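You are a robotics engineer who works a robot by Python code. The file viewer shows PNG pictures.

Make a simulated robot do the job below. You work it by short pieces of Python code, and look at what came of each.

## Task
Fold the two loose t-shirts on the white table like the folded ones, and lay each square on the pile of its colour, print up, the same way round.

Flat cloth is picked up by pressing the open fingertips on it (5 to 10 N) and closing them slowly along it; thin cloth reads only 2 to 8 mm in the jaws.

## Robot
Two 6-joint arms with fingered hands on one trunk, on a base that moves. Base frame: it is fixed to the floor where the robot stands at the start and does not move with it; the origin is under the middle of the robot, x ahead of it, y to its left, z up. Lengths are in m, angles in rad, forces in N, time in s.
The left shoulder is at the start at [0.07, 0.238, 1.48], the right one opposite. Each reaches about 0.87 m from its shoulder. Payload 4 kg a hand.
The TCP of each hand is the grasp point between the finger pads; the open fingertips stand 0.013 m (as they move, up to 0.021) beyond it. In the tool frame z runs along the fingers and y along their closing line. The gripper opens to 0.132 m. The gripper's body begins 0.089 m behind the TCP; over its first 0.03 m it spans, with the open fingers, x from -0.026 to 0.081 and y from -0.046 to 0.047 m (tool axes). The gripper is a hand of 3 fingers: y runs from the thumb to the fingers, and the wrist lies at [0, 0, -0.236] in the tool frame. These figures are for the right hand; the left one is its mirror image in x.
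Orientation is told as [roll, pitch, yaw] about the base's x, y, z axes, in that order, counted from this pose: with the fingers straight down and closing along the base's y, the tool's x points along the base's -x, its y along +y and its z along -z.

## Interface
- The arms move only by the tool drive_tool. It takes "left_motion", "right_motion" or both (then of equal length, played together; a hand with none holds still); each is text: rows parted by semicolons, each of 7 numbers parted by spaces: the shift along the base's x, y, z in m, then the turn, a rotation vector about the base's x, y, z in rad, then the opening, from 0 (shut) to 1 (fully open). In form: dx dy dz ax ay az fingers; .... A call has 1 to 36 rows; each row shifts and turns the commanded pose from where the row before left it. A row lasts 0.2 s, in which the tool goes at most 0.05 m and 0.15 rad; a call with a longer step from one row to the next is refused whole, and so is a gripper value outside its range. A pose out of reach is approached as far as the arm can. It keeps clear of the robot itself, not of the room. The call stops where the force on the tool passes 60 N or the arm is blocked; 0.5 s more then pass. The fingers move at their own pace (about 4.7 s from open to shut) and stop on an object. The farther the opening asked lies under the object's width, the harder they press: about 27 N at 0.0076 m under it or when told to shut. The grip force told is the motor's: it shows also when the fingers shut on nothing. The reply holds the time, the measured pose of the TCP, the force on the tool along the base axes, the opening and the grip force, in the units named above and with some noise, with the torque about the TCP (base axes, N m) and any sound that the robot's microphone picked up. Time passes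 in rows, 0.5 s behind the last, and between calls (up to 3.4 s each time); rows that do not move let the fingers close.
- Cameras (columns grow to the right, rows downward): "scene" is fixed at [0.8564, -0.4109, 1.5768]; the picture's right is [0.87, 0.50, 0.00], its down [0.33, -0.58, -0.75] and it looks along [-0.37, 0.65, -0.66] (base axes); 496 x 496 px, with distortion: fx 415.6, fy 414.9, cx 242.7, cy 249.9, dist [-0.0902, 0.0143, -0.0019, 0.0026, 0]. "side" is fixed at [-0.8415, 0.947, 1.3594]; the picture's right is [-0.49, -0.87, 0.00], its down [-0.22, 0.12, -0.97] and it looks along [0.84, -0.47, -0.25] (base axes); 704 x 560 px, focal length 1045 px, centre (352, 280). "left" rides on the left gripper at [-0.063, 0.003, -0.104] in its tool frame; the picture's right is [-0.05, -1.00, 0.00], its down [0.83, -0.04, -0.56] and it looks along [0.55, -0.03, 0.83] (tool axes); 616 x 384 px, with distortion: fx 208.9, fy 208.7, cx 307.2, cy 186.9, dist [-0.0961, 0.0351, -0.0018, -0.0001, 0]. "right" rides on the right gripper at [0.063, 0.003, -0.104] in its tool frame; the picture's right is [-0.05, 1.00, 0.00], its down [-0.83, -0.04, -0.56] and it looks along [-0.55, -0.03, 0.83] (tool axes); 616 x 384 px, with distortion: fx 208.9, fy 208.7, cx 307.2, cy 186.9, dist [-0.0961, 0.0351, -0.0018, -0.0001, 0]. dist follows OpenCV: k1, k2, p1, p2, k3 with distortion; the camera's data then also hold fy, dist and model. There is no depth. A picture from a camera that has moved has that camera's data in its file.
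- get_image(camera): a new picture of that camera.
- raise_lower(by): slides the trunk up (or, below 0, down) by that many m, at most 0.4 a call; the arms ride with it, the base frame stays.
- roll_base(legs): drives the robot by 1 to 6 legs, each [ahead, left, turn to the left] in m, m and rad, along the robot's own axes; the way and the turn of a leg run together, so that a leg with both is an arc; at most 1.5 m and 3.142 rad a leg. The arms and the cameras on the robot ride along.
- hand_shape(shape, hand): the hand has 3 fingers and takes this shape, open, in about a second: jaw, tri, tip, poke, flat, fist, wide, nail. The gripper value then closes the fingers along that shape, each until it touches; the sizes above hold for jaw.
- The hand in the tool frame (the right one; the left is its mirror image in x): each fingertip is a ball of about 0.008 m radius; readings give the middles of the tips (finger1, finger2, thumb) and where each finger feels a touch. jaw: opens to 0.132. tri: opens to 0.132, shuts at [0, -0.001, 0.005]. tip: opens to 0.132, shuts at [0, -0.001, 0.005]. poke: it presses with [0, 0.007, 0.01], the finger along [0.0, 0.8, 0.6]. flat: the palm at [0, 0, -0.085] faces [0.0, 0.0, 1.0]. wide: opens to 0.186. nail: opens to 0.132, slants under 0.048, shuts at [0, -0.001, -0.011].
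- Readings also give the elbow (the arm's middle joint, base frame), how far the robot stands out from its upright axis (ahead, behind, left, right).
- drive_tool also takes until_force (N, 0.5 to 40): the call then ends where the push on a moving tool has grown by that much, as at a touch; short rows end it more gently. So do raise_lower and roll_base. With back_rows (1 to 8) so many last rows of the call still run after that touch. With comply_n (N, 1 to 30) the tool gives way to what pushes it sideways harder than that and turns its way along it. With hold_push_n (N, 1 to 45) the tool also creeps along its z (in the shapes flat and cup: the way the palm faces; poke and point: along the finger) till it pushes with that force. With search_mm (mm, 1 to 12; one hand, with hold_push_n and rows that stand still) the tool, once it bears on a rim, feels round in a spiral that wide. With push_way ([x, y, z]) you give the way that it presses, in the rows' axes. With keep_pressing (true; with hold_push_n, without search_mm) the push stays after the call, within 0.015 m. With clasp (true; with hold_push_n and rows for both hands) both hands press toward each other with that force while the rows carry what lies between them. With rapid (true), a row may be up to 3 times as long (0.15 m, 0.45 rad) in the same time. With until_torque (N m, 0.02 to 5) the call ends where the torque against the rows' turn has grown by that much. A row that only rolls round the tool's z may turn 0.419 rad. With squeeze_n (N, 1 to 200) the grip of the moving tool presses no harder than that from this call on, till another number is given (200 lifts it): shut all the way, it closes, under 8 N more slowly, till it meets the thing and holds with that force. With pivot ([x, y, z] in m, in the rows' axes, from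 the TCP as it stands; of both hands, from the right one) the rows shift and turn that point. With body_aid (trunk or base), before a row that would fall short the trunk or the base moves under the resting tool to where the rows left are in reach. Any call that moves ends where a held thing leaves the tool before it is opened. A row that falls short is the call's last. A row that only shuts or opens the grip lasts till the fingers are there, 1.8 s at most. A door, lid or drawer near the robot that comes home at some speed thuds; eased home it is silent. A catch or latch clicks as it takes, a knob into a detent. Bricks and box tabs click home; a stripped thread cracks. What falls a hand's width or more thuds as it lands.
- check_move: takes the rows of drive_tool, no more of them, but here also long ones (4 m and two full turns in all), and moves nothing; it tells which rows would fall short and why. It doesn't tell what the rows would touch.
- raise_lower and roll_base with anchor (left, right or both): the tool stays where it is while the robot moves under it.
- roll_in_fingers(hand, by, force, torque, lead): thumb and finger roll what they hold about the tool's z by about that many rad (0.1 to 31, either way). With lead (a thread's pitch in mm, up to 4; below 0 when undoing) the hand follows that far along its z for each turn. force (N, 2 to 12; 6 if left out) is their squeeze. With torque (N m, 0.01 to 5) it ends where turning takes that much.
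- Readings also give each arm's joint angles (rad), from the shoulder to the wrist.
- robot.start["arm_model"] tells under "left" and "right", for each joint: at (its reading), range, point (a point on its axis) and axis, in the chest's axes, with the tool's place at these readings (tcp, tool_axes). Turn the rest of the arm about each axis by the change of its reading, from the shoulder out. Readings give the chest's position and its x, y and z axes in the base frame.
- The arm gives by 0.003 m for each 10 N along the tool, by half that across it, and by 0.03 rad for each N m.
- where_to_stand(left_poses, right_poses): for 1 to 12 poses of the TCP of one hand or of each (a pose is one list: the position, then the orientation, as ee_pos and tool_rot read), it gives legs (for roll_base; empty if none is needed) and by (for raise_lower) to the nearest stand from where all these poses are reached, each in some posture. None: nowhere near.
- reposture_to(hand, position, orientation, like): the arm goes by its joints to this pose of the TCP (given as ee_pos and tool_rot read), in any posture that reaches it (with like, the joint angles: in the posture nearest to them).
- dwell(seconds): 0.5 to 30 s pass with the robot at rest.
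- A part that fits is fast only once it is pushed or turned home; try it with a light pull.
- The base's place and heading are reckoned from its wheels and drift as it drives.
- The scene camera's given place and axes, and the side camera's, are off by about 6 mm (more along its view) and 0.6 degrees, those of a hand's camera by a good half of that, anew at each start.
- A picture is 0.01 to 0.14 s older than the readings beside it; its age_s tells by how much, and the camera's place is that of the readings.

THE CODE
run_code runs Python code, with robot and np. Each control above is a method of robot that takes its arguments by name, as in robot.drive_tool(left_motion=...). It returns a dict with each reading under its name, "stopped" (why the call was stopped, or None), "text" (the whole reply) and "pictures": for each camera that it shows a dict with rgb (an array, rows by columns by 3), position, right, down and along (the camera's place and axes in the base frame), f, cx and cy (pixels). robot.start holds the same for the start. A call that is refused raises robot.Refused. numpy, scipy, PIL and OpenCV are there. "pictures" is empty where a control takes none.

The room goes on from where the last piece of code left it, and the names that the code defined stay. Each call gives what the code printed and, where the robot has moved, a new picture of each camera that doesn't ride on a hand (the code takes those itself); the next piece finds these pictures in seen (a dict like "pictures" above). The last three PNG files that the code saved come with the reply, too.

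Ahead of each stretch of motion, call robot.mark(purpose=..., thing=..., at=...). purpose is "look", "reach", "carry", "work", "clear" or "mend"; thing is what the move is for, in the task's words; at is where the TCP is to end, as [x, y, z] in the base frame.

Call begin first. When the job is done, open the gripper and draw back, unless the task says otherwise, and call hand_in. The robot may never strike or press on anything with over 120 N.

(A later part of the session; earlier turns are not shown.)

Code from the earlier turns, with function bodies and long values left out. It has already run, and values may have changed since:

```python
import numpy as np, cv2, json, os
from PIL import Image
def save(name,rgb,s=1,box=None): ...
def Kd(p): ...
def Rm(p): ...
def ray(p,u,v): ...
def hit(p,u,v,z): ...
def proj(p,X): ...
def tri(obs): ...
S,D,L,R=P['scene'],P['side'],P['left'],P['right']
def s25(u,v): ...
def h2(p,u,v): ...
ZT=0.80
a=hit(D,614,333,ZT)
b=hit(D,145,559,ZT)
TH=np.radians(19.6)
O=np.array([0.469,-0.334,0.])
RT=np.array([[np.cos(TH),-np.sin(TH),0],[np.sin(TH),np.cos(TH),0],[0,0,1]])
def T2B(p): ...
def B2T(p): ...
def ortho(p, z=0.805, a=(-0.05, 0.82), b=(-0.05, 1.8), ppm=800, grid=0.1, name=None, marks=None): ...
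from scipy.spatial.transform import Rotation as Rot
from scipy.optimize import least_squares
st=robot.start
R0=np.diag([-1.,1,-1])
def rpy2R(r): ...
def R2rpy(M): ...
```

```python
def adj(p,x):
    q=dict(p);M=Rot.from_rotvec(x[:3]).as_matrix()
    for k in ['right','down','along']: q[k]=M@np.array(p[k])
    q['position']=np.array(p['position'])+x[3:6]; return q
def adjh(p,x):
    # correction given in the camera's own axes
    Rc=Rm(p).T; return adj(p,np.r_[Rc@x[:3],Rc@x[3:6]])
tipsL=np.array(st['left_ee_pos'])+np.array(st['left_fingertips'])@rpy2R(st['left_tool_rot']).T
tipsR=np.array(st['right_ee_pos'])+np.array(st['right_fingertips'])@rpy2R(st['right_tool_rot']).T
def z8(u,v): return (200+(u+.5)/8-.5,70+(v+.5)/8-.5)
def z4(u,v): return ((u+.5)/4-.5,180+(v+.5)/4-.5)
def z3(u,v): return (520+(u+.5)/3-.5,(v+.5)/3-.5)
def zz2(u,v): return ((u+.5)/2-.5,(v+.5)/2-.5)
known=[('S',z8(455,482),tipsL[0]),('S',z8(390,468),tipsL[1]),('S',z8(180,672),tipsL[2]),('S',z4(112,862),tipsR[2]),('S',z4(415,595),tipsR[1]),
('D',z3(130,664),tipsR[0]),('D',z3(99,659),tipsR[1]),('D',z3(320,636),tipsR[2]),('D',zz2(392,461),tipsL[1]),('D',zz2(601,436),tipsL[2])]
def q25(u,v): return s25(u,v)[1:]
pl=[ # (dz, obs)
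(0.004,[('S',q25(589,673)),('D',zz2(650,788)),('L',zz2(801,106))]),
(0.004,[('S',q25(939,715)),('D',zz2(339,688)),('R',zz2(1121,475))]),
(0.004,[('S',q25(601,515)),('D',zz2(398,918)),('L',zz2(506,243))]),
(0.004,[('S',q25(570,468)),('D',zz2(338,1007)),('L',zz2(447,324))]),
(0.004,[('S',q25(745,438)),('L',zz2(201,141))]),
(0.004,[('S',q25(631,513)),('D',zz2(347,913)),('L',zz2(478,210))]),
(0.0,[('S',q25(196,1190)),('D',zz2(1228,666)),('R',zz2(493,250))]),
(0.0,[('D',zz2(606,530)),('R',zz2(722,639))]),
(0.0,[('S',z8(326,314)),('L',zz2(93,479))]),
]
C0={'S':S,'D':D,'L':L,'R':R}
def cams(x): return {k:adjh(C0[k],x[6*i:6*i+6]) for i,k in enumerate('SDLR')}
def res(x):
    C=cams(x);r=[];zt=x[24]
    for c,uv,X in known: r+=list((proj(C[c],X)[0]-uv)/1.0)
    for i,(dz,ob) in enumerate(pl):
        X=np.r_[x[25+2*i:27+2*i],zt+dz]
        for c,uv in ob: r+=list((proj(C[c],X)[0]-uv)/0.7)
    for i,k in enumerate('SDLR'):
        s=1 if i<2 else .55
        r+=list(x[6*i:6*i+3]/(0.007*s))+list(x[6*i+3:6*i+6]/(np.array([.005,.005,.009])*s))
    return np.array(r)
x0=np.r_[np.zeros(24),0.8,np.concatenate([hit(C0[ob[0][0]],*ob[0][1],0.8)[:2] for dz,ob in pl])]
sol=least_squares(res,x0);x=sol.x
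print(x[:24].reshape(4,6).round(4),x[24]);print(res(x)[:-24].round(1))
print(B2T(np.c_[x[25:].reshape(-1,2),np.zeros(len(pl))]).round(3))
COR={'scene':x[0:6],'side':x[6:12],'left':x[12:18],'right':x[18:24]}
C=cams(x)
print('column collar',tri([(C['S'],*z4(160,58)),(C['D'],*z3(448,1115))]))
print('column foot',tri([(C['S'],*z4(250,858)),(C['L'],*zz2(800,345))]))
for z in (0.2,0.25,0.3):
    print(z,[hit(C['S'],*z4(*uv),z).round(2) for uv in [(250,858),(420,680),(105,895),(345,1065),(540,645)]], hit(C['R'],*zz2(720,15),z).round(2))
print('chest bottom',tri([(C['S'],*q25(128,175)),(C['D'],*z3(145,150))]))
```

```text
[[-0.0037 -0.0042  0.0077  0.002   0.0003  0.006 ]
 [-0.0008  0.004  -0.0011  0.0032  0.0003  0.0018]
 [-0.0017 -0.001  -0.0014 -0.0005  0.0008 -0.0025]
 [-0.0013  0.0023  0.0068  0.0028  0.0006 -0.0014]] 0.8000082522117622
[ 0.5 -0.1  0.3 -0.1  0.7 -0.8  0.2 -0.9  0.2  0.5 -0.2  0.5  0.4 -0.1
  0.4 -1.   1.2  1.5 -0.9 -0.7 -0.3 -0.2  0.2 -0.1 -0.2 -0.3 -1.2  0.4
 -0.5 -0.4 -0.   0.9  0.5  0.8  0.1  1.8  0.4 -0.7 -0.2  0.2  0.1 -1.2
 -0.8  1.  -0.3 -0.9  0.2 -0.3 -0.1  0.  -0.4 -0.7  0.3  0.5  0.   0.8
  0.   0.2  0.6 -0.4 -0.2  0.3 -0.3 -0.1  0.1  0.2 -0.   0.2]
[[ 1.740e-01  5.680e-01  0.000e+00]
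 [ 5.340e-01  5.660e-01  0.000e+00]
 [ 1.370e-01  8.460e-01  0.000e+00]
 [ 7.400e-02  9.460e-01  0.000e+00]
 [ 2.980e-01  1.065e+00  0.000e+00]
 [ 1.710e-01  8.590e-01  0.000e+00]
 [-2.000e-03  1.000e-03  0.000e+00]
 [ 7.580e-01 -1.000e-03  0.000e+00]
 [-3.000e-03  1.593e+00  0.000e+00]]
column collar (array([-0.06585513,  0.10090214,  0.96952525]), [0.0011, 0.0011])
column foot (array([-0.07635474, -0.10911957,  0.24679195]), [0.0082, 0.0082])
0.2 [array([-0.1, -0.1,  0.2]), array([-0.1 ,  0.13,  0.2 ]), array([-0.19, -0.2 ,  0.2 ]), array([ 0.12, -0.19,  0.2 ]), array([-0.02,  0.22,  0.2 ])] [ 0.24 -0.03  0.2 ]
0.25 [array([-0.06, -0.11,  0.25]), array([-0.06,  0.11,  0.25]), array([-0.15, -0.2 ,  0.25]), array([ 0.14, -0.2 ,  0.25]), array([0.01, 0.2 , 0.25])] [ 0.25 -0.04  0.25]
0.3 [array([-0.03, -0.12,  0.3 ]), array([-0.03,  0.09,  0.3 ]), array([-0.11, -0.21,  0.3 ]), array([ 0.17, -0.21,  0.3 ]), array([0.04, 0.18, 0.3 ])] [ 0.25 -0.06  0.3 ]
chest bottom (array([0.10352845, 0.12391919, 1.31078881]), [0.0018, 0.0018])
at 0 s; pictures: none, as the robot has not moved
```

```python
def cam(c):
    p=robot.get_image(camera=c)['pictures'][c]; return adjh(p,COR[c])
g=np.clip((R['rgb']/255.)**0.5*255,0,255)
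save('a.png',g,4,(200,0,560,200))
g=np.clip((D['rgb']/255.)**0.5*255,0,255)
save('b.png',g,3,(200,330,704,560))
AM=st['arm_model']
IDX=[0,1,3,4,5,6]
def fk(h,q,full=False):
    m=AM[h];T=np.eye(4);pts=[]
    for i in range(7):
        pts.append(T[:3,:3]@np.array(m['point'][i])+T[:3,3])
        if i==2: continue
        ax=np.array(m['axis'][i]);ax=ax/np.linalg.norm(ax);pt=np.array(m['point'][i])
        M=cv2.Rodrigues(ax*(q[i]-m['at'][i]))[0];A=np.eye(4);A[:3,:3]=M;A[:3,3]=pt-M@pt;T=T@A
    p=T[:3,:3]@np.array(m['tcp'])+T[:3,3];M=T[:3,:3]@np.array(m['tool_axes']).T
    return (p,M,np.array(pts)) if full else (p,M)
def ik(h,p,M,q0):
    rg=np.array(AM[h]['range'])[IDX]
    def f(v):
        q=np.zeros(7);q[IDX]=v;pp,MM=fk(h,q)
        return np.r_[pp-p,0.25*cv2.Rodrigues(MM@M.T)[0].ravel()]
    v0=np.clip(np.array(q0)[IDX],rg[:,0]+.031,rg[:,1]-.031)
    s=least_squares(f,v0,bounds=(rg[:,0]+.03,rg[:,1]-.03),xtol=1e-6,ftol=1e-8,max_nfev=60)
    q=np.zeros(7);q[IDX]=s.x;return q,float(np.linalg.norm(s.fun))
def ori(yaw=0,ta=0,tb=0):
    # table-frame orientation: yaw (deg) about z, then fingers tipped toward +a by ta and toward +b by tb (deg)
    return Rot.from_rotvec(np.radians([tb,-ta,0.])).as_matrix()@Rot.from_euler('z',yaw,degrees=True).as_matrix()@R0
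def ikT(h,p,M,stand,q0=None):
    a,b,hd,z=stand;Rz=Rot.from_euler('z',hd,degrees=True).as_matrix()
    if q0 is None: q0=[0.3,0.4,0,1.6,0.3 if h=='left' else -0.3,-1.6,0]
    q,e=ik(h,Rz.T@(np.array(p)-[a,b,z]),Rz.T@M,q0)
    pts=fk(h,q,True)[2]@Rz.T+[a,b,z]
    return q,e,pts
np.set_printoptions(precision=3,suppress=True,linewidth=200)
for z in (1.2,1.3,1.4):
  print('z',z)
  for h,b in(('left',0.93),('right',0.59)):
    for a in (0.1,0.2,0.35,0.45,0.55,0.62):
        for zz in (0.81,0.92):
            q,e,pts=ikT(h,[a,b,zz],ori(-90),(-0.15,0.78,0,z));print(h,a,zz,q,round(e,3),pts[3])
```

```text
z 1.2
left 0.1 0.81 [-0.459 -0.371  0.     2.483 -0.243 -1.977 -0.27 ] 0.049 [-0.187  0.9    0.92 ]
left 0.1 0.92 [-0.068  0.744  0.     2.483  1.278 -1.977  0.854] 0.119 [-0.068  1.234  0.964]
left 0.2 0.81 [-0.162 -0.371  0.     2.25  -0.328 -1.977 -0.222] 0.041 [-0.101  0.9    0.901]
left 0.2 0.92 [ 0.003  0.633  0.     2.483  1.079 -1.977  0.761] 0.108 [-0.051  1.206  0.943]
left 0.35 0.81 [ 0.331 -0.311  0.     1.702 -0.345 -1.977 -0.052] 0.017 [0.045 0.918 0.922]
left 0.35 0.92 [ 0.362 -0.371  0.     1.875 -0.442 -1.977 -0.138] 0.081 [0.052 0.9   0.932]
left 0.45 0.81 [ 0.692 -0.186  0.     1.184 -0.149 -1.883  0.074] 0.0 [0.142 0.957 0.978]
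left 0.45 0.92 [ 0.854 -0.205  0.     1.174 -0.168 -1.977  0.081] 0.043 [0.174 0.951 1.018]
left 0.55 0.81 [ 1.233 -0.132  0.     0.188 -0.043 -1.389  0.131] 0.013 [0.227 0.974 1.124]
left 0.55 0.92 [ 1.405 -0.136  0.     0.188 -0.021 -1.593  0.133] 0.001 [0.236 0.973 1.178]
left 0.62 0.81 [ 1.242 -0.12   0.     0.188 -0.037 -1.266  0.118] 0.064 [0.228 0.978 1.127]
left 0.62 0.92 [ 1.406 -0.122  0.     0.188 -0.019 -1.456  0.12 ] 0.051 [0.236 0.977 1.179]
right 0.1 0.81 [-0.443 -0.371  0.     2.483 -0.335 -1.977 -0.307] 0.031 [-0.183  0.658  0.918]
right 0.1 0.92 [-0.048  0.846  0.     2.483  1.321 -1.977  0.878] 0.098 [-0.063  0.301  0.986]
right 0.2 0.81 [-0.173 -0.371  0.     2.287 -0.407 -1.977 -0.269] 0.029 [-0.104  0.658  0.901]
right 0.2 0.92 [ 0.021  0.738  0.     2.483  1.126 -1.977  0.792] 0.085 [-0.047  0.326  0.964]
right 0.35 0.81 [ 0.321 -0.192  0.     1.728 -0.225 -1.977 -0.042] 0.025 [0.046 0.602 0.912]
right 0.35 0.92 [ 0.33  -0.371  0.     1.94  -0.528 -1.977 -0.207] 0.083 [0.043 0.658 0.928]
right 0.45 0.81 [ 0.683 -0.107  0.     1.214 -0.088 -1.9    0.039] 0.0 [0.142 0.575 0.972]
right 0.45 0.92 [ 0.851 -0.119  0.     1.185 -0.102 -1.977  0.044] 0.048 [0.177 0.579 1.014]
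right 0.55 0.81 [ 1.234 -0.075  0.     0.188 -0.026 -1.397  0.075] 0.01 [0.229 0.565 1.124]
right 0.55 0.92 [ 1.313 -0.078  0.     0.375 -0.021 -1.691  0.073] 0.0 [0.234 0.566 1.148]
right 0.62 0.81 [ 1.244 -0.068  0.     0.188 -0.022 -1.273  0.067] 0.061 [0.23  0.563 1.126]
right 0.62 0.92 [ 1.407 -0.07   0.     0.188 -0.012 -1.464  0.068] 0.049 [0.238 0.563 1.178]
z 1.3
left 0.1 0.81 [-0.513 -0.371  0.     2.257 -0.26  -1.737 -0.224] 0.026 [-0.203  0.9    1.026]
left 0.1 0.92 [-0.451 -0.371  0.     2.483 -0.244 -1.977 -0.27 ] 0.055 [-0.185  0.9    1.019]
left 0.2 0.81 [-0.188 -0.371  0.     2.011 -0.356 -1.805 -0.155] 0.007 [-0.108  0.9    1.002]
left 0.2 0.92 [-0.168 -0.371  0.     2.275 -0.322 -1.977 -0.228] 0.047 [-0.102  0.9    1.001]
left 0.35 0.81 [ 0.289 -0.231  0.     1.484 -0.225 -1.777  0.02 ] 0.0 [0.035 0.943 1.01 ]
left 0.35 0.92 [ 0.329 -0.332  0.     1.724 -0.378 -1.977 -0.066] 0.023 [0.044 0.912 1.024]
left 0.45 0.81 [ 0.662 -0.162  0.     0.92  -0.127 -1.59   0.098] 0.0 [0.136 0.965 1.07 ]
left 0.45 0.92 [ 0.7   -0.188  0.     1.201 -0.151 -1.909  0.072] 0.0 [0.144 0.957 1.08 ]
left 0.55 0.81 [ 1.079 -0.126  0.     0.188 -0.061 -1.178  0.129] 0.037 [0.212 0.976 1.177]
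left 0.55 0.92 [ 1.248 -0.133  0.     0.188 -0.041 -1.409  0.132] 0.012 [0.228 0.974 1.229]
left 0.62 0.81 [ 1.097 -0.114  0.     0.188 -0.052 -1.074  0.116] 0.087 [0.215 0.98  1.182]
left 0.62 0.92 [ 1.257 -0.12   0.     0.188 -0.036 -1.285  0.119] 0.062 [0.229 0.978 1.231]
right 0.1 0.81 [-0.537 -0.371  0.     2.292 -0.322 -1.718 -0.245] 0.0 [-0.209  0.657  1.028]
right 0.1 0.92 [-0.435 -0.371  0.     2.483 -0.338 -1.977 -0.308] 0.04 [-0.181  0.658  1.017]
right 0.2 0.81 [-0.187 -0.242  0.     2.043 -0.248 -1.844 -0.114] 0.0 [-0.11   0.618  0.989]
right 0.2 0.92 [-0.178 -0.371  0.     2.311 -0.403 -1.977 -0.276] 0.036 [-0.105  0.658  1.001]
right 0.35 0.81 [ 0.285 -0.133  0.     1.511 -0.131 -1.798  0.008] 0.0 [0.036 0.584 1.004]
right 0.35 0.92 [ 0.319 -0.208  0.     1.75  -0.252 -1.977 -0.054] 0.031 [0.045 0.607 1.012]
right 0.45 0.81 [ 0.648 -0.093  0.     0.957 -0.075 -1.609  0.053] 0.0 [0.134 0.571 1.064]
right 0.45 0.92 [ 0.692 -0.108  0.     1.231 -0.09  -1.926  0.038] 0.0 [0.144 0.576 1.075]
right 0.55 0.81 [ 1.081 -0.071  0.     0.188 -0.036 -1.185  0.073] 0.034 [0.214 0.564 1.177]
right 0.55 0.92 [ 1.25  -0.076  0.     0.188 -0.025 -1.417  0.075] 0.009 [0.23  0.565 1.228]
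right 0.62 0.81 [ 1.098 -0.065  0.     0.188 -0.031 -1.081  0.066] 0.084 [0.216 0.562 1.182]
right 0.62 0.92 [ 1.258 -0.068  0.     0.188 -0.022 -1.292  0.067] 0.059 [0.231 0.563 1.231]
z 1.4
left 0.1 0.81 [-0.52  -0.371  0.     1.944 -0.321 -1.405 -0.135] 0.001 [-0.204  0.9    1.126]
left 0.1 0.92 [-0.507 -0.371  0.     2.285 -0.257 -1.773 -0.231] 0.028 [-0.201  0.9    1.125]
left 0.2 0.81 [-0.199 -0.288  0.     1.715 -0.282 -1.512 -0.041] 0.0 [-0.113  0.926  1.094]
left 0.2 0.92 [-0.179 -0.371  0.     2.035 -0.355 -1.839 -0.163] 0.009 [-0.106  0.9    1.101]
left 0.35 0.81 [ 0.303 -0.183  0.     1.153 -0.175 -1.464  0.074] 0.0 [0.041 0.958 1.109]
left 0.35 0.92 [ 0.293 -0.236  0.     1.51  -0.231 -1.806  0.015] 0.0 [0.037 0.942 1.111]
left 0.45 0.81 [ 0.885 -0.135  0.     0.188 -0.095 -1.068  0.15 ] 0.005 [0.183 0.973 1.223]
left 0.45 0.92 [ 0.659 -0.165  0.     0.956 -0.129 -1.623  0.095] 0.0 [0.135 0.964 1.17 ]
left 0.55 0.81 [ 0.933 -0.117  0.     0.188 -0.075 -0.958  0.126] 0.072 [0.191 0.979 1.236]
left 0.55 0.92 [ 1.094 -0.127  0.     0.188 -0.059 -1.2    0.129] 0.034 [0.214 0.976 1.282]
left 0.62 0.81 [ 0.959 -0.107  0.     0.188 -0.064 -0.881  0.114] 0.122 [0.196 0.982 1.243]
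left 0.62 0.92 [ 1.111 -0.115  0.     0.188 -0.051 -1.094  0.117] 0.084 [0.216 0.98  1.287]
right 0.1 0.81 [-0.512 -0.218  0.     1.971 -0.192 -1.453 -0.085] 0.0 [-0.209  0.611  1.113]
right 0.1 0.92 [-0.53  -0.371  0.     2.32  -0.321 -1.753 -0.253] 0.002 [-0.207  0.658  1.127]
right 0.2 0.81 [-0.197 -0.165  0.     1.741 -0.163 -1.544 -0.028] 0.0 [-0.114  0.594  1.084]
right 0.2 0.92 [-0.18  -0.252  0.     2.069 -0.261 -1.874 -0.125] 0.0 [-0.108  0.621  1.09 ]
right 0.35 0.81 [ 0.294 -0.104  0.     1.184 -0.101 -1.482  0.039] 0.0 [0.039 0.575 1.104]
right 0.35 0.92 [ 0.29  -0.136  0.     1.536 -0.135 -1.828  0.005] 0.0 [0.037 0.585 1.105]
right 0.45 0.81 [ 0.888 -0.076  0.     0.188 -0.056 -1.074  0.085] 0.002 [0.185 0.566 1.222]
right 0.45 0.92 [ 0.646 -0.094  0.     0.992 -0.076 -1.641  0.052] 0.0 [0.134 0.571 1.164]
right 0.55 0.81 [ 0.935 -0.066  0.     0.188 -0.043 -0.963  0.072] 0.069 [0.193 0.562 1.235]
right 0.55 0.92 [ 1.096 -0.072  0.     0.188 -0.035 -1.207  0.074] 0.031 [0.216 0.564 1.281]
right 0.62 0.81 [ 0.961 -0.06   0.     0.188 -0.037 -0.886  0.065] 0.119 [0.197 0.56  1.242]
right 0.62 0.92 [ 1.113 -0.065  0.     0.188 -0.03  -1.1    0.066] 0.081 [0.218 0.562 1.286]
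at 0 s; pictures: a.png, b.png
```

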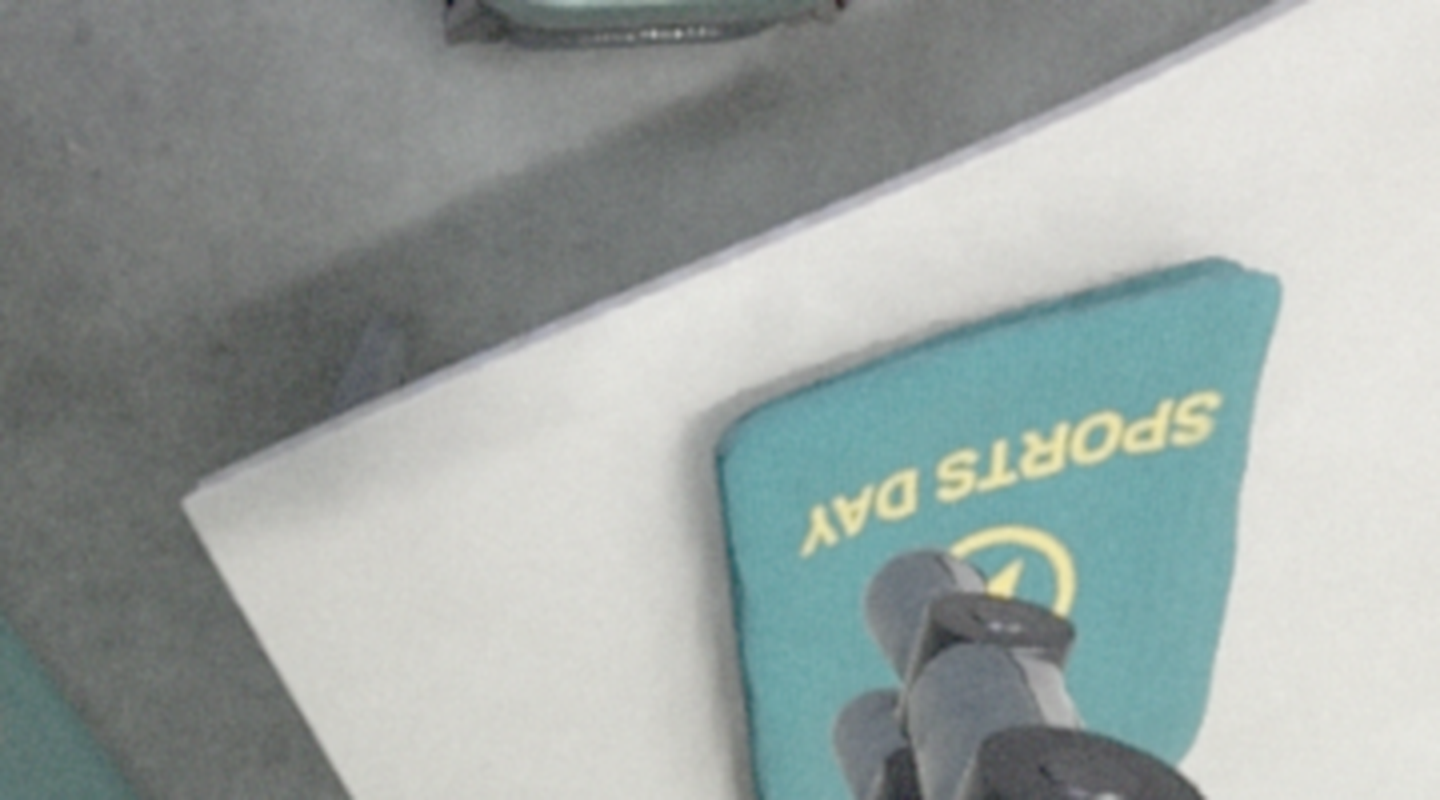

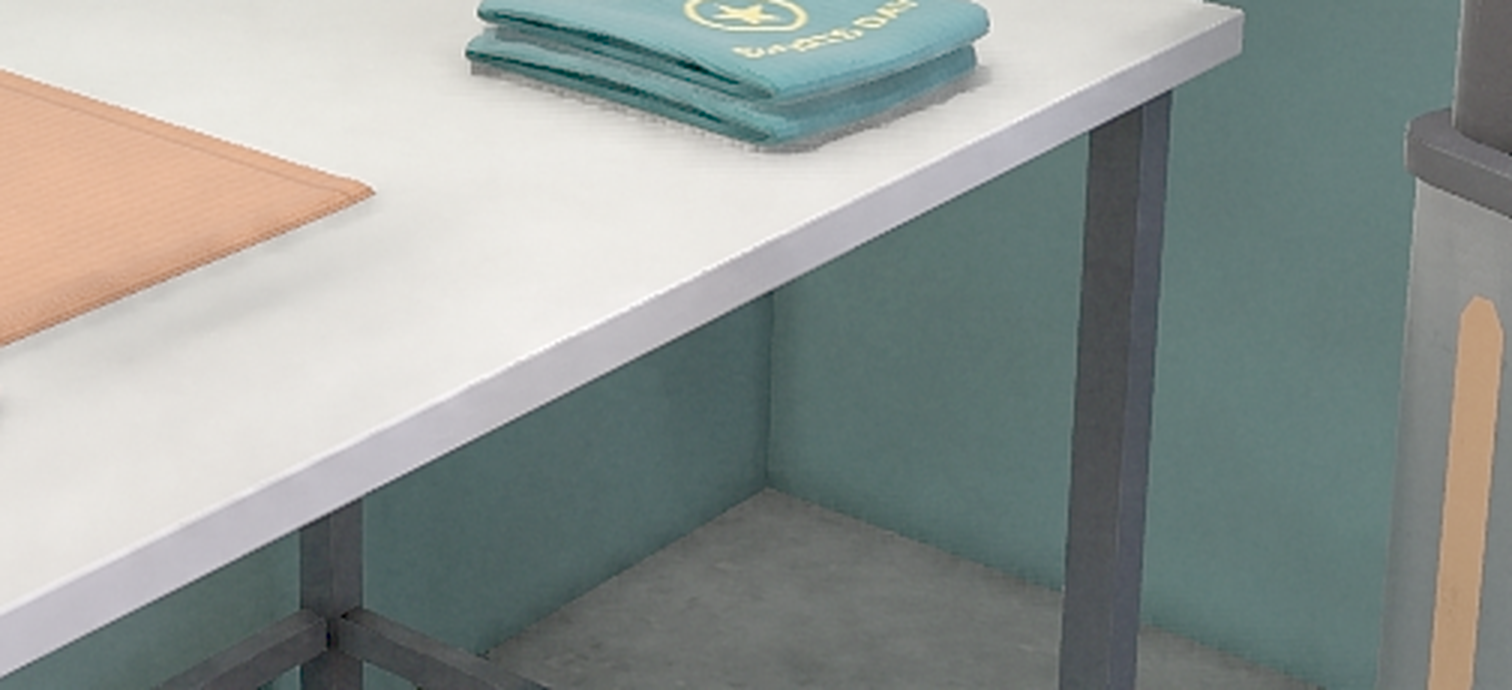

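```python
S1,D1,L1,R1=C['S'],C['D'],C['L'],C['R']
def z6(u,v): return (120+(u+.5)/6-.5,290+(v+.5)/6-.5)
print('teal star',B2T(tri([(S1,*z6(476,349)),(D1,*zz2(896,668))])[0]))
print('teal Y',B2T(tri([(S1,*z6(268,486)),(R1,*zz2(807,255)),(D1,*zz2(1008,658))])[0]))
print('or Y',tri([(S1,*z8(570,455)),(L1,*zz2(91,367))]),B2T(tri([(S1,*z8(570,455)),(L1,*zz2(91,367))])[0]))
print('or star',B2T(tri([(S1,*z8(628,398)),(L1,*zz2(0,364))])[0]))
ortho(S1,z=0.85,a=(-0.02,0.4),b=(0.1,0.5),ppm=2200,grid=0.05,name='a.png')
ortho(S1,z=0.89,a=(-0.02,0.4),b=(1.2,1.65),ppm=2200,grid=0.05,name='b.png')
ortho(S1,z=0.804,a=(0.0,0.7),b=(0.5,1.15),ppm=1600,grid=0.05,name='c.png');
```

```text
teal star [0.152 0.289 0.835]
teal Y [0.089 0.223 0.837]
or Y (array([0.206, 0.908, 0.882]), [0.0072, 0.0072]) [0.169 1.258 0.882]
or star [0.186 1.38  0.856]
at 0 s; pictures: a.png, b.png, c.png
```

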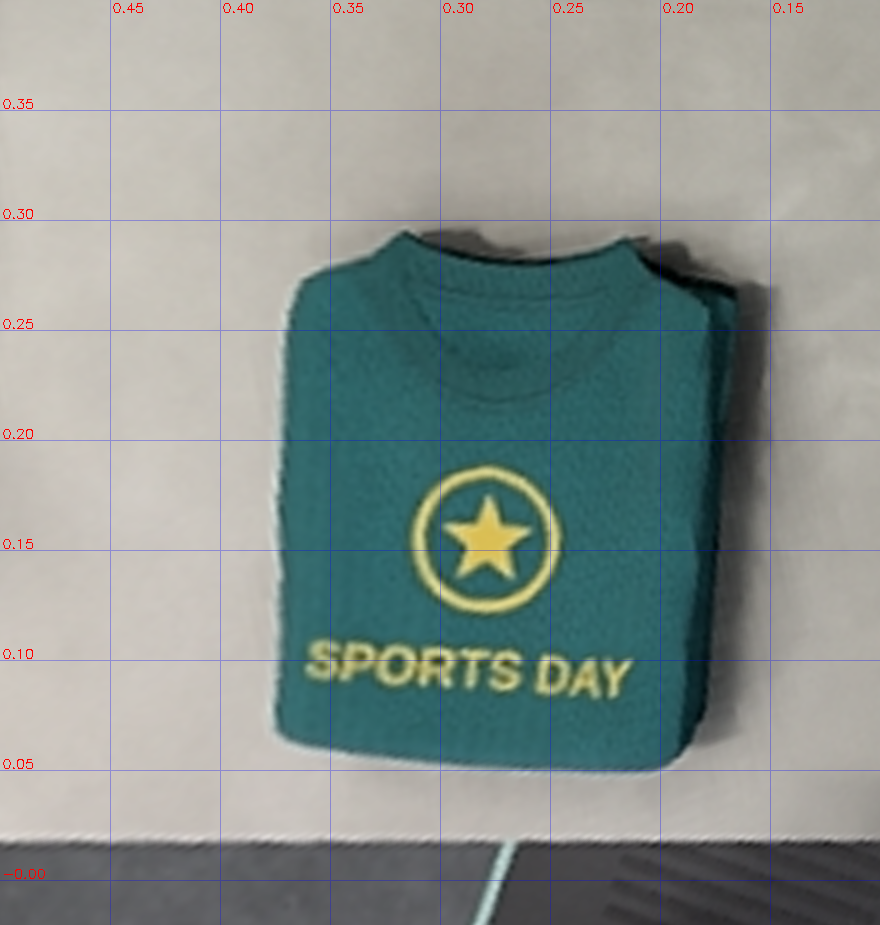

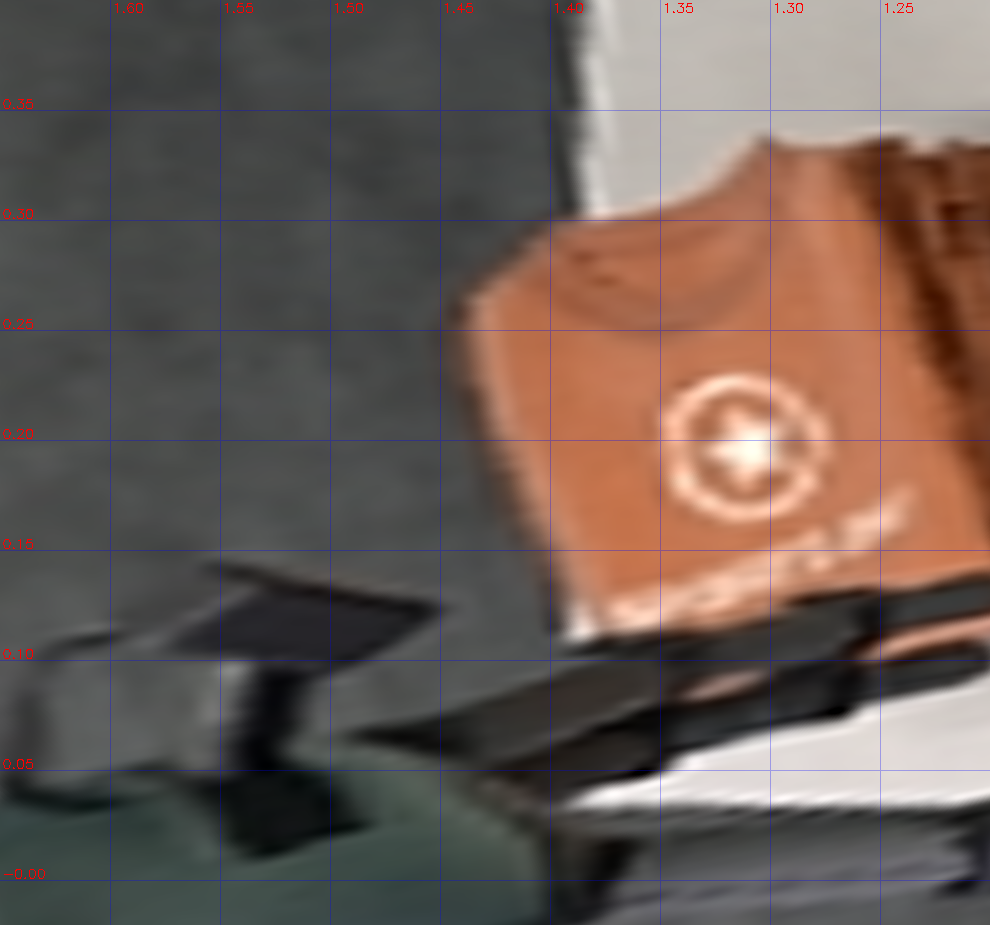

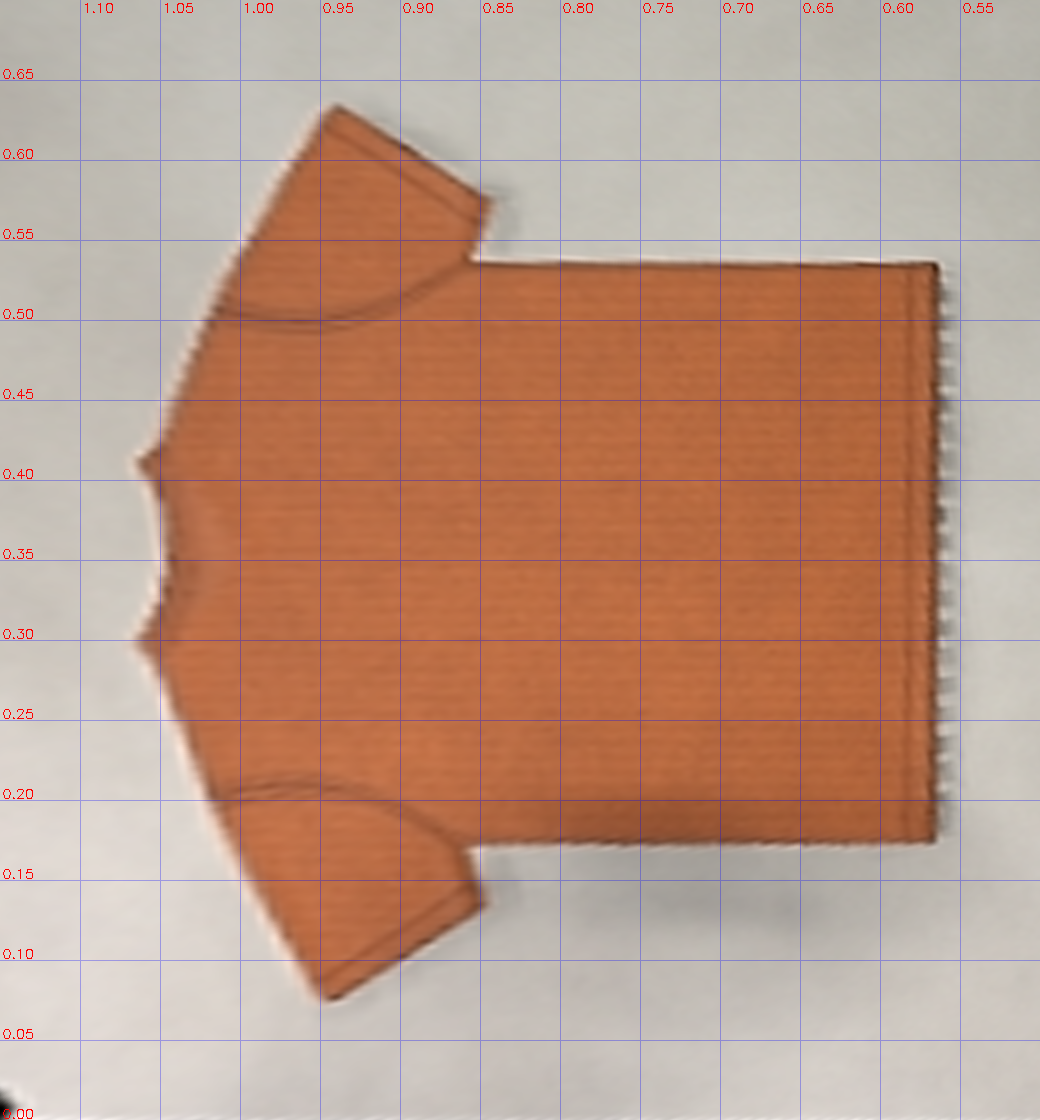

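```python
ST=dict(st); LOG=[]
# odometry frame <-> table frame (OD: a,b offset and heading correction of the odometry, found after drives)
OD=np.zeros(3)
def Rz(t): return Rot.from_euler('z',t).as_matrix()
def base_pose_odo(): return np.array(ST['robot x, y, heading'],float)
CT={'R':RT.T.copy(),'t':-RT.T@O}     # table = R @ odo + t
def O2T(p): return np.asarray(p,float)@CT['R'].T+CT['t']
def T2O(p): return (np.asarray(p,float)-CT['t'])@CT['R']
def upd(r):
    for k,v in r.items():
        if k not in('pictures',): ST[k]=v
    LOG.append(r['text'])
    return r
def pose(h): return O2T(ST[h+'_ee_pos']),CT['R']@rpy2R(ST[h+'_tool_rot'])
def stand():
    x,y,t=base_pose_odo();p=O2T([x,y,0]);hd=np.degrees(t+np.arctan2(CT['R'][1,0],CT['R'][0,0]))
    return (p[0],p[1],hd,ST['chest position'][2])
def show(r=None):
    if r is not None and r.get('stopped'): print('STOPPED',r['stopped'])
    if r is not None:
        for l in r['text'].split('\n'):
            if any(w in l.lower() for w in('sound','short','heard','thud','touch','note','left the','slip')): print('  >',l)
    for h in('left','right'):
        p,M=pose(h)
        print(h,p,'rpy',np.degrees(R2rpy(M)).round(0),'w',ST[h+'_gripper_width'],'gf',ST[h+'_grip_force'],'F',CT['R']@np.array(ST[h+'_ft_force']))
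    print('stand',np.round(stand(),3),'t',ST['t'])
def mark(purpose,thing,at): robot.mark(purpose=purpose,thing=thing,at=[float(v) for v in T2O(at)])
def leg_to(a,b,hd):
    s=stand();th=np.radians(hd-s[2]);d=np.array([a-s[0],b-s[1],0])
    v=Rz(-np.radians(s[2])-th/2)@d/np.sinc(th/2/np.pi)
    return [float(v[0]),float(v[1]),float(th)]
def hcam(h):
    # hand camera, carried into the true base frame
    p=cam(h);M=RT@CT['R'];q=dict(p)
    for k in('right','down','along'): q[k]=M@p[k]
    q['position']=T2B(O2T(p['position']));return q
print(stand(),leg_to(-0.16,0.76,0))
mark('reach','orange t-shirt',[0.1,0.94,0.95])
r=upd(robot.roll_base(legs=[leg_to(-0.16,0.76,0)]));print(r['text']);show(r)
r=upd(robot.raise_lower(by=-0.13));show(r)
```

```text
(np.float64(-0.3337935966962777), np.float64(0.4723401791130654), np.float64(-19.714591559026168), 1.4793) [0.12258587704471616, 0.31471594539922526, 0.3440845333908886]
t: 2.4
left_ee_pos: [0.2682, 0.836, 1.0944]
left_tool_rot: [0.0, 0.002, 0.358]
left_ft_force: [0.0, -0.2, 0.1]
left_moment: [0.02, 0.0, -0.01]
left_gripper_width: 0.1318
left_grip_force: 0.1
left_shape: jaw
left_fingertips: [[-0.012, 0.0751, 0.0044], [0.0124, 0.0743, 0.005], [-0.0006, -0.0746, 0.0033]]
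left_joint angles: [-0.185, 1.077, 0.0, 2.08, 1.051, -1.637, 2.016]
left_elbow: [-0.05, 0.839, 1.325]
right_ee_pos: [0.5528, 0.253, 1.0307]
right_tool_rot: [0.0, 0.002, 0.356]
right_ft_force: [0.3, -0.1, 0.1]
right_moment: [0.02, 0.05, 0.0]
right_gripper_width: 0.1318
right_grip_force: 0.1
right_shape: jaw
right_fingertips: [[0.0116, 0.0741, 0.0049], [-0.0122, 0.0739, 0.0054], [-0.0002, -0.0748, 0.0032]]
right_joint angles: [0.099, 0.002, 0.0, 1.902, 0.0, -2.002, -1.571]
right_elbow: [0.271, 0.15, 1.164]
trunk travel left (down, up): [-0.925, 0.015]
robot x, y, heading: [0.0631, 0.3295, 0.356]
stands out: [0.47, 0.27, 0.6, 0.33]
chest position: [0.0666, 0.3256, 1.4793]
chest axes: [[0.9372, 0.3488, -0.0009], [-0.3488, 0.9372, 0.0016], [0.0014, -0.0012, 1.0]]
left [0.203 1.17  1.094] rpy [0. 0. 1.] w 0.1318 gf 0.1 F [-0.067 -0.188  0.1  ]
right [0.276 0.525 1.031] rpy [0. 0. 1.] w 0.1318 gf 0.1 F [ 0.249 -0.195  0.1  ]
stand [-0.16   0.761  0.797  1.479] t 2.4
left [0.205 1.173 0.964] rpy [-0.  0.  1.] w 0.1318 gf 0.2 F [-0.128 -0.061 -0.1  ]
right [0.277 0.528 0.902] rpy [-0.  0.  1.] w 0.1318 gf 0.0 F [-0.343  0.228 -0.1  ]
stand [-0.16   0.762  0.797  1.35 ] t 4.6
at 5 s; pictures: scene, side
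```

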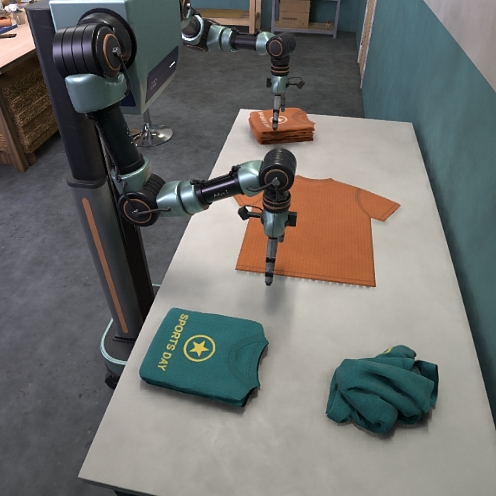

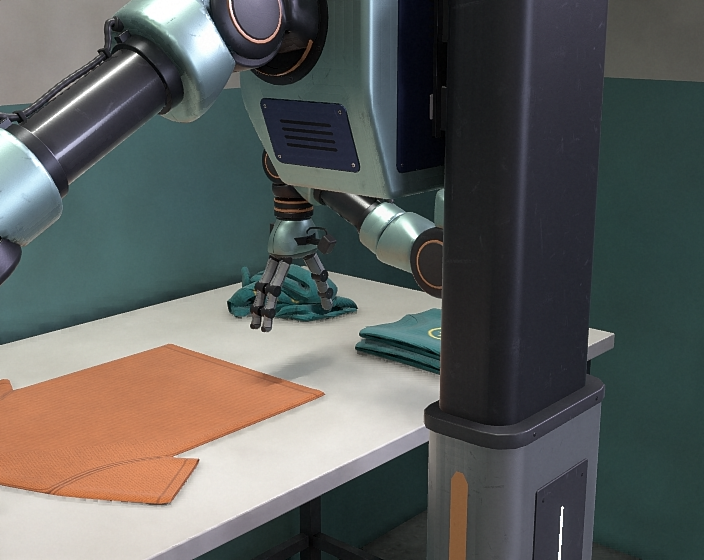

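```python
def tipsT(h):
    p,M=pose(h);return p+np.array(ST[h+'_fingertips'])@M.T
def overlay(p,pts,name,s=3,box=None):
    im=Image.fromarray(p['rgb'].astype(np.uint8))
    box=box or (0,0,im.width,im.height);im=np.array(im.crop(box).resize((int((box[2]-box[0])*s),int((box[3]-box[1])*s)),Image.LANCZOS))
    for u,v in proj(p,T2B(pts)):
        cv2.circle(im,(int(round((u+.5-box[0])*s-.5)),int(round((v+.5-box[1])*s-.5))),3,(255,0,255),-1)
    if name: Image.fromarray(im).save(name)
    return im
S2,D2,L2,R2=cam('scene'),cam('side'),hcam('left'),hcam('right')
tp=np.r_[tipsT('left'),tipsT('right')]
i1=overlay(S2,tp,None,4,(220,80,340,310));i2=overlay(D2,tp,None,4,(220,180,370,410))
Image.fromarray(np.hstack([i1,i2])).save('a.png')
ortho(L2,z=0.804,a=(-0.05,0.45),b=(0.8,1.65),ppm=1500,grid=0.05,name='b.png')
ortho(R2,z=0.804,a=(0.1,0.8),b=(0.1,1.0),ppm=1400,grid=0.05,name='c.png');
```

```text
at 5 s; pictures: a.png, b.png, c.png
```

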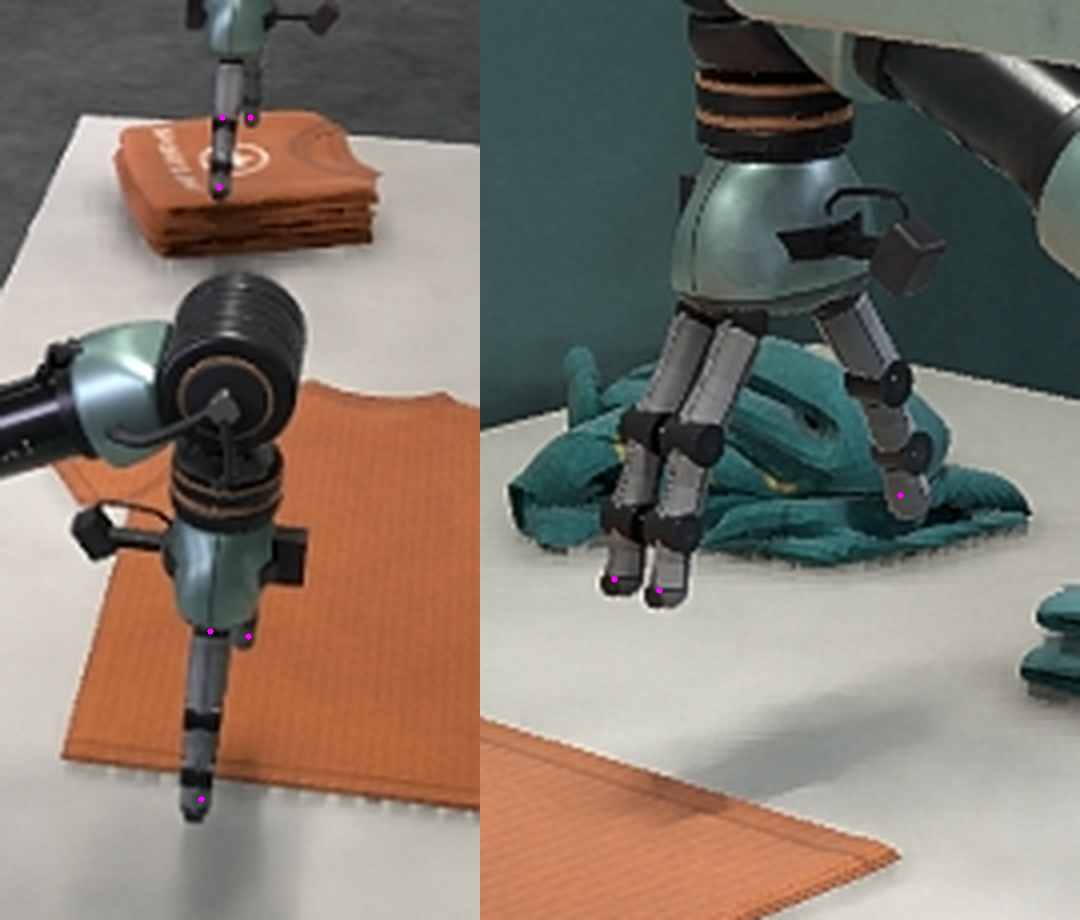

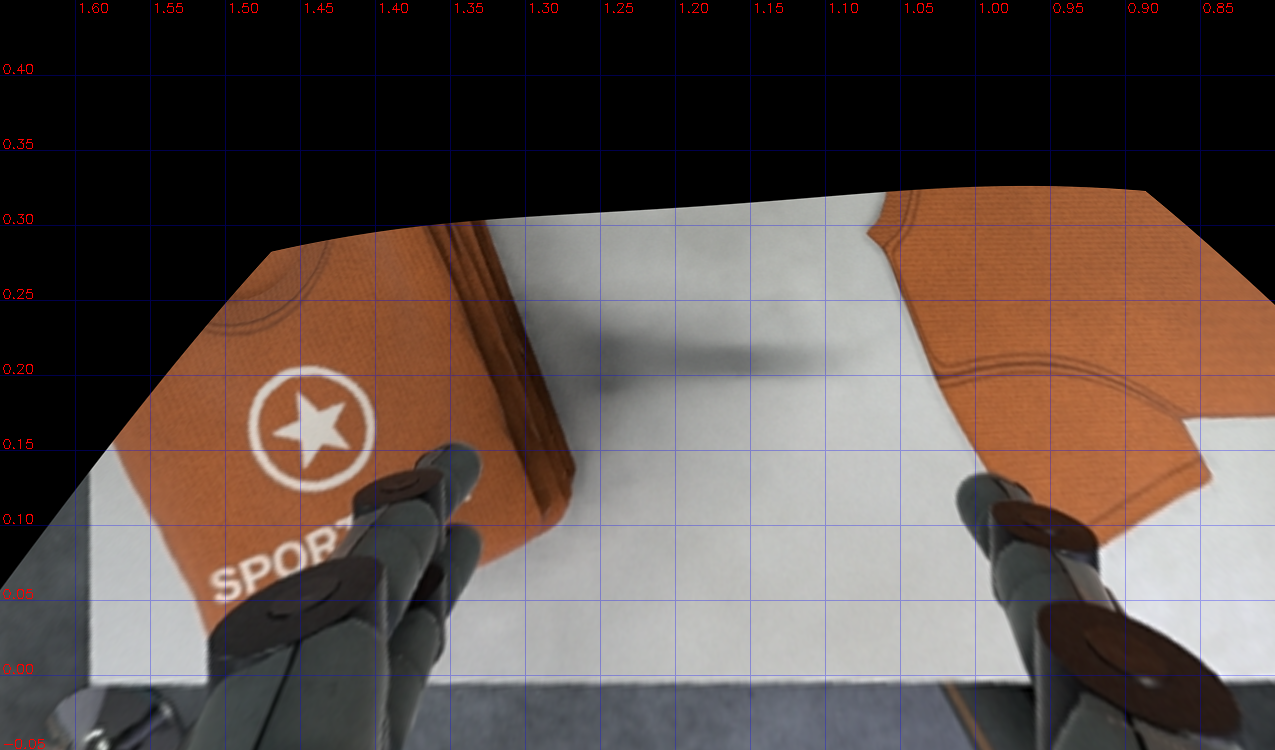

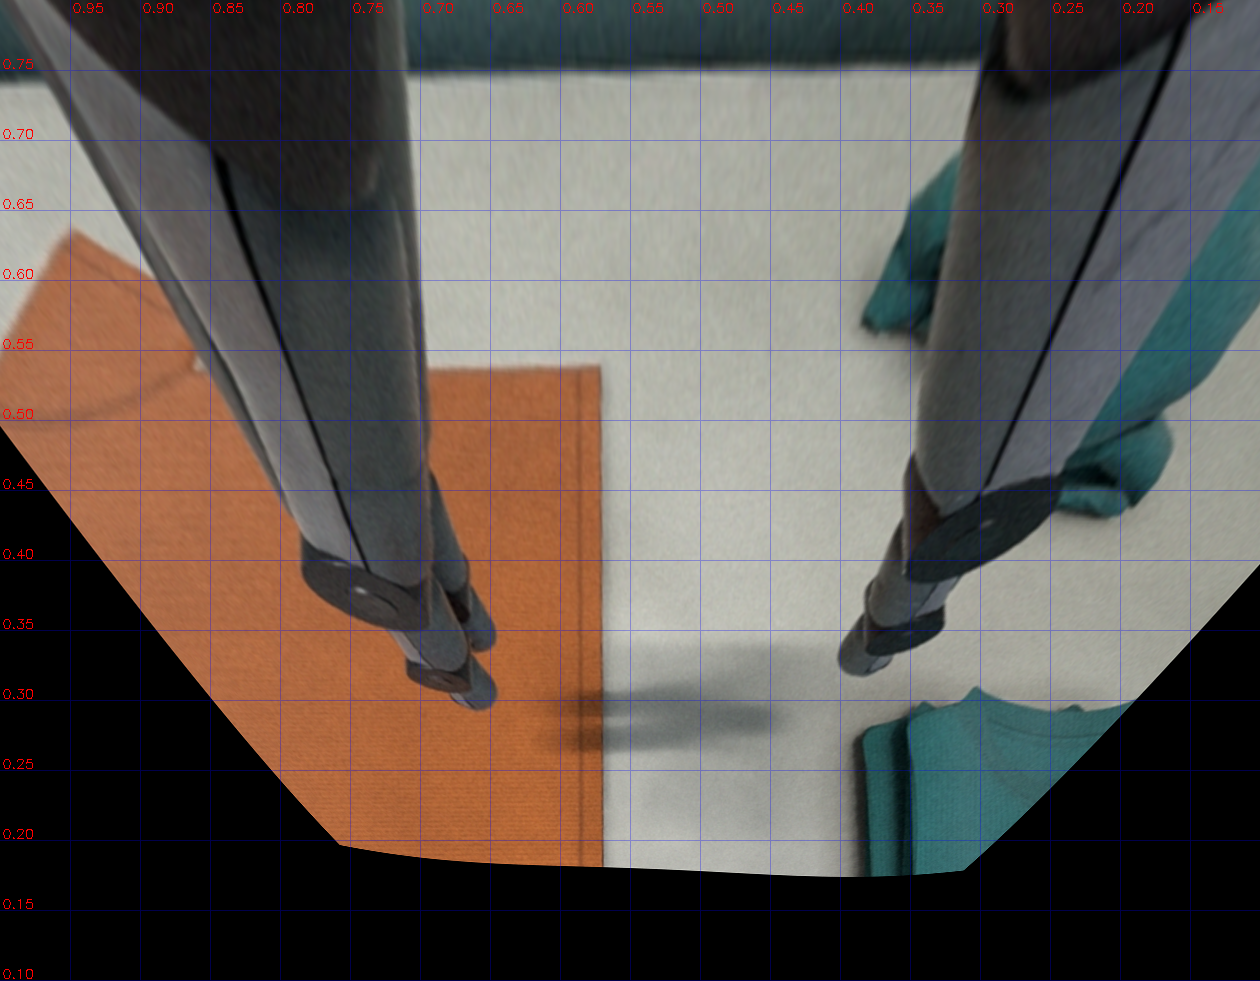

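```python
uv=proj(L2,T2B([0.165,1.442,0.804]))[0]
print('orange star',B2T(tri([(S1,*z8(628,398)),(L2,*uv)])[0]),tri([(S1,*z8(628,398)),(L2,*uv)])[1])
from scipy.spatial.transform import Slerp
from scipy.interpolate import PchipInterpolator
WMAX=0.132
CMD={'left':1.0,'right':1.0}   # last commanded opening
def path(h,wps,n,ease=True,start=None):
    """wps: list of (pos, R or None, opening in m or None[, time share]); returns n poses through them (smooth)"""
    p0,M0=start or pose(h);Ps=[p0];Ms=[M0];Ws=[CMD[h]*WMAX];ts=[0]
    for w in wps:
        Ps.append(Ps[-1] if w[0] is None else np.array(w[0],float));Ms.append(Ms[-1] if w[1] is None else w[1]);Ws.append(Ws[-1] if w[2] is None else w[2])
        d=max(np.linalg.norm(Ps[-1]-Ps[-2]),0.3*Rot.from_matrix(Ms[-1]@Ms[-2].T).magnitude(),1e-4)
        ts.append(ts[-1]+(w[3] if len(w)>3 else d))
    ts=np.array(ts)/ts[-1];u=np.arange(1,n+1)/n
    if ease: u=0.5*u+0.5*(3*u*u-2*u**3)
    u=np.clip(u,0,1)
    Pp=PchipInterpolator(ts,np.array(Ps))(u);Mm=Slerp(ts,Rot.from_matrix(np.array(Ms)))(u).as_matrix();Ww=np.interp(u,ts,Ws)
    return [(p0,M0,Ws[0])]+list(zip(Pp,Mm,Ww))
def rows(tr):
    out=[]
    for (p0,M0,_),(p1,M1,w) in zip(tr[:-1],tr[1:]):
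        d=CT['R'].T@(p1-p0);rv=CT['R'].T@Rot.from_matrix(M1@M0.T).as_rotvec()
        out.append(' '.join('%.5f'%v for v in [*d,*rv,np.clip(w/WMAX,0,1)]))
    return '; '.join(out)
def steps(tr): return max(np.linalg.norm(b[0]-a[0]) for a,b in zip(tr[:-1],tr[1:])),max(Rot.from_matrix(b[1]@a[1].T).magnitude() for a,b in zip(tr[:-1],tr[1:]))
def plan(left=None,right=None,v=0.04,wmax=0.14,n=None,hold=0,ease=True):
    W={h:w for h,w in(('left',left),('right',right)) if w}
    if n is None:
        for n in range(1,200):
            s=[steps(path(h,w,n,ease)) for h,w in W.items()]
            if max(x[0] for x in s)<=v and max(x[1] for x in s)<=wmax: break
    T={h:path(h,w,n,ease) for h,w in W.items()}
    for h in T: T[h]+= [T[h][-1]]*hold
    return T
def check(T):
    n=len(next(iter(T.values())))-1
    idx=sorted(set(np.linspace(0,n,min(n,36)+1).round().astype(int)))
    r=robot.check_move(**{h+'_motion':rows([t[i] for i in idx]) for h,t in T.items()});print(n,'rows:',r['text']);return r
def run(T,**kw):
    n=len(next(iter(T.values())))-1
    for i in range(0,n,36):
        r=upd(robot.drive_tool(**{h+'_motion':rows(t[i:i+37]) for h,t in T.items()},**kw))
        for h,t in T.items(): CMD[h]=float(np.clip(t[min(i+36,n)][2]/WMAX,0,1))
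        if r.get('stopped'): break
    show(r);return r
V=ori(-90)
T=plan(left=[([0.15,1.05,0.93],ori(-45),0.075),([0.102,0.937,0.845],V,0.036)],right=[([0.24,0.56,0.89],ori(-45),0.075),([0.202,0.590,0.845],V,0.036)],hold=3)
check(T)
```

```text
orange star [0.188 1.389 0.856] [0.0024, 0.0024]
18 rows: left hand would fall short: row 12, 13, 14, 15 (row 12: the arm would meet the robot's body; short by 0.014 m and 0.07 rad; no clear posture reaches the last pose from here; it does with the base -0.071 m ahead and -0.071 to the left; it does with the tool turned by [-0.244, -0.087, 0.0] rad about the base axes; with body_aid the robot looks for a place from which the rows are in reach)
right hand would fall short: row 9, 10, 11, 12, 13, 14, 15 (row 9: the arm would meet the robot's body; short by 0.004 m and 0.052 rad; no clear posture reaches the last pose from here; it does with the base 0.071 m ahead and 0.071 to the left; it does with the tool turned by [0.105, 0.244, 0.0] rad about the base axes; with body_aid the robot looks for a place from which the rows are in reach)
left fingertips at the last pose, as now bent (base frame): [[0.323, 0.594, 0.841], [0.315, 0.617, 0.841], [0.178, 0.556, 0.842]]
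right fingertips at the last pose, as now bent (base frame): [[0.526, 0.324, 0.84], [0.534, 0.302, 0.84], [0.39, 0.263, 0.841]]
at 5 s; pictures: scene, side
```

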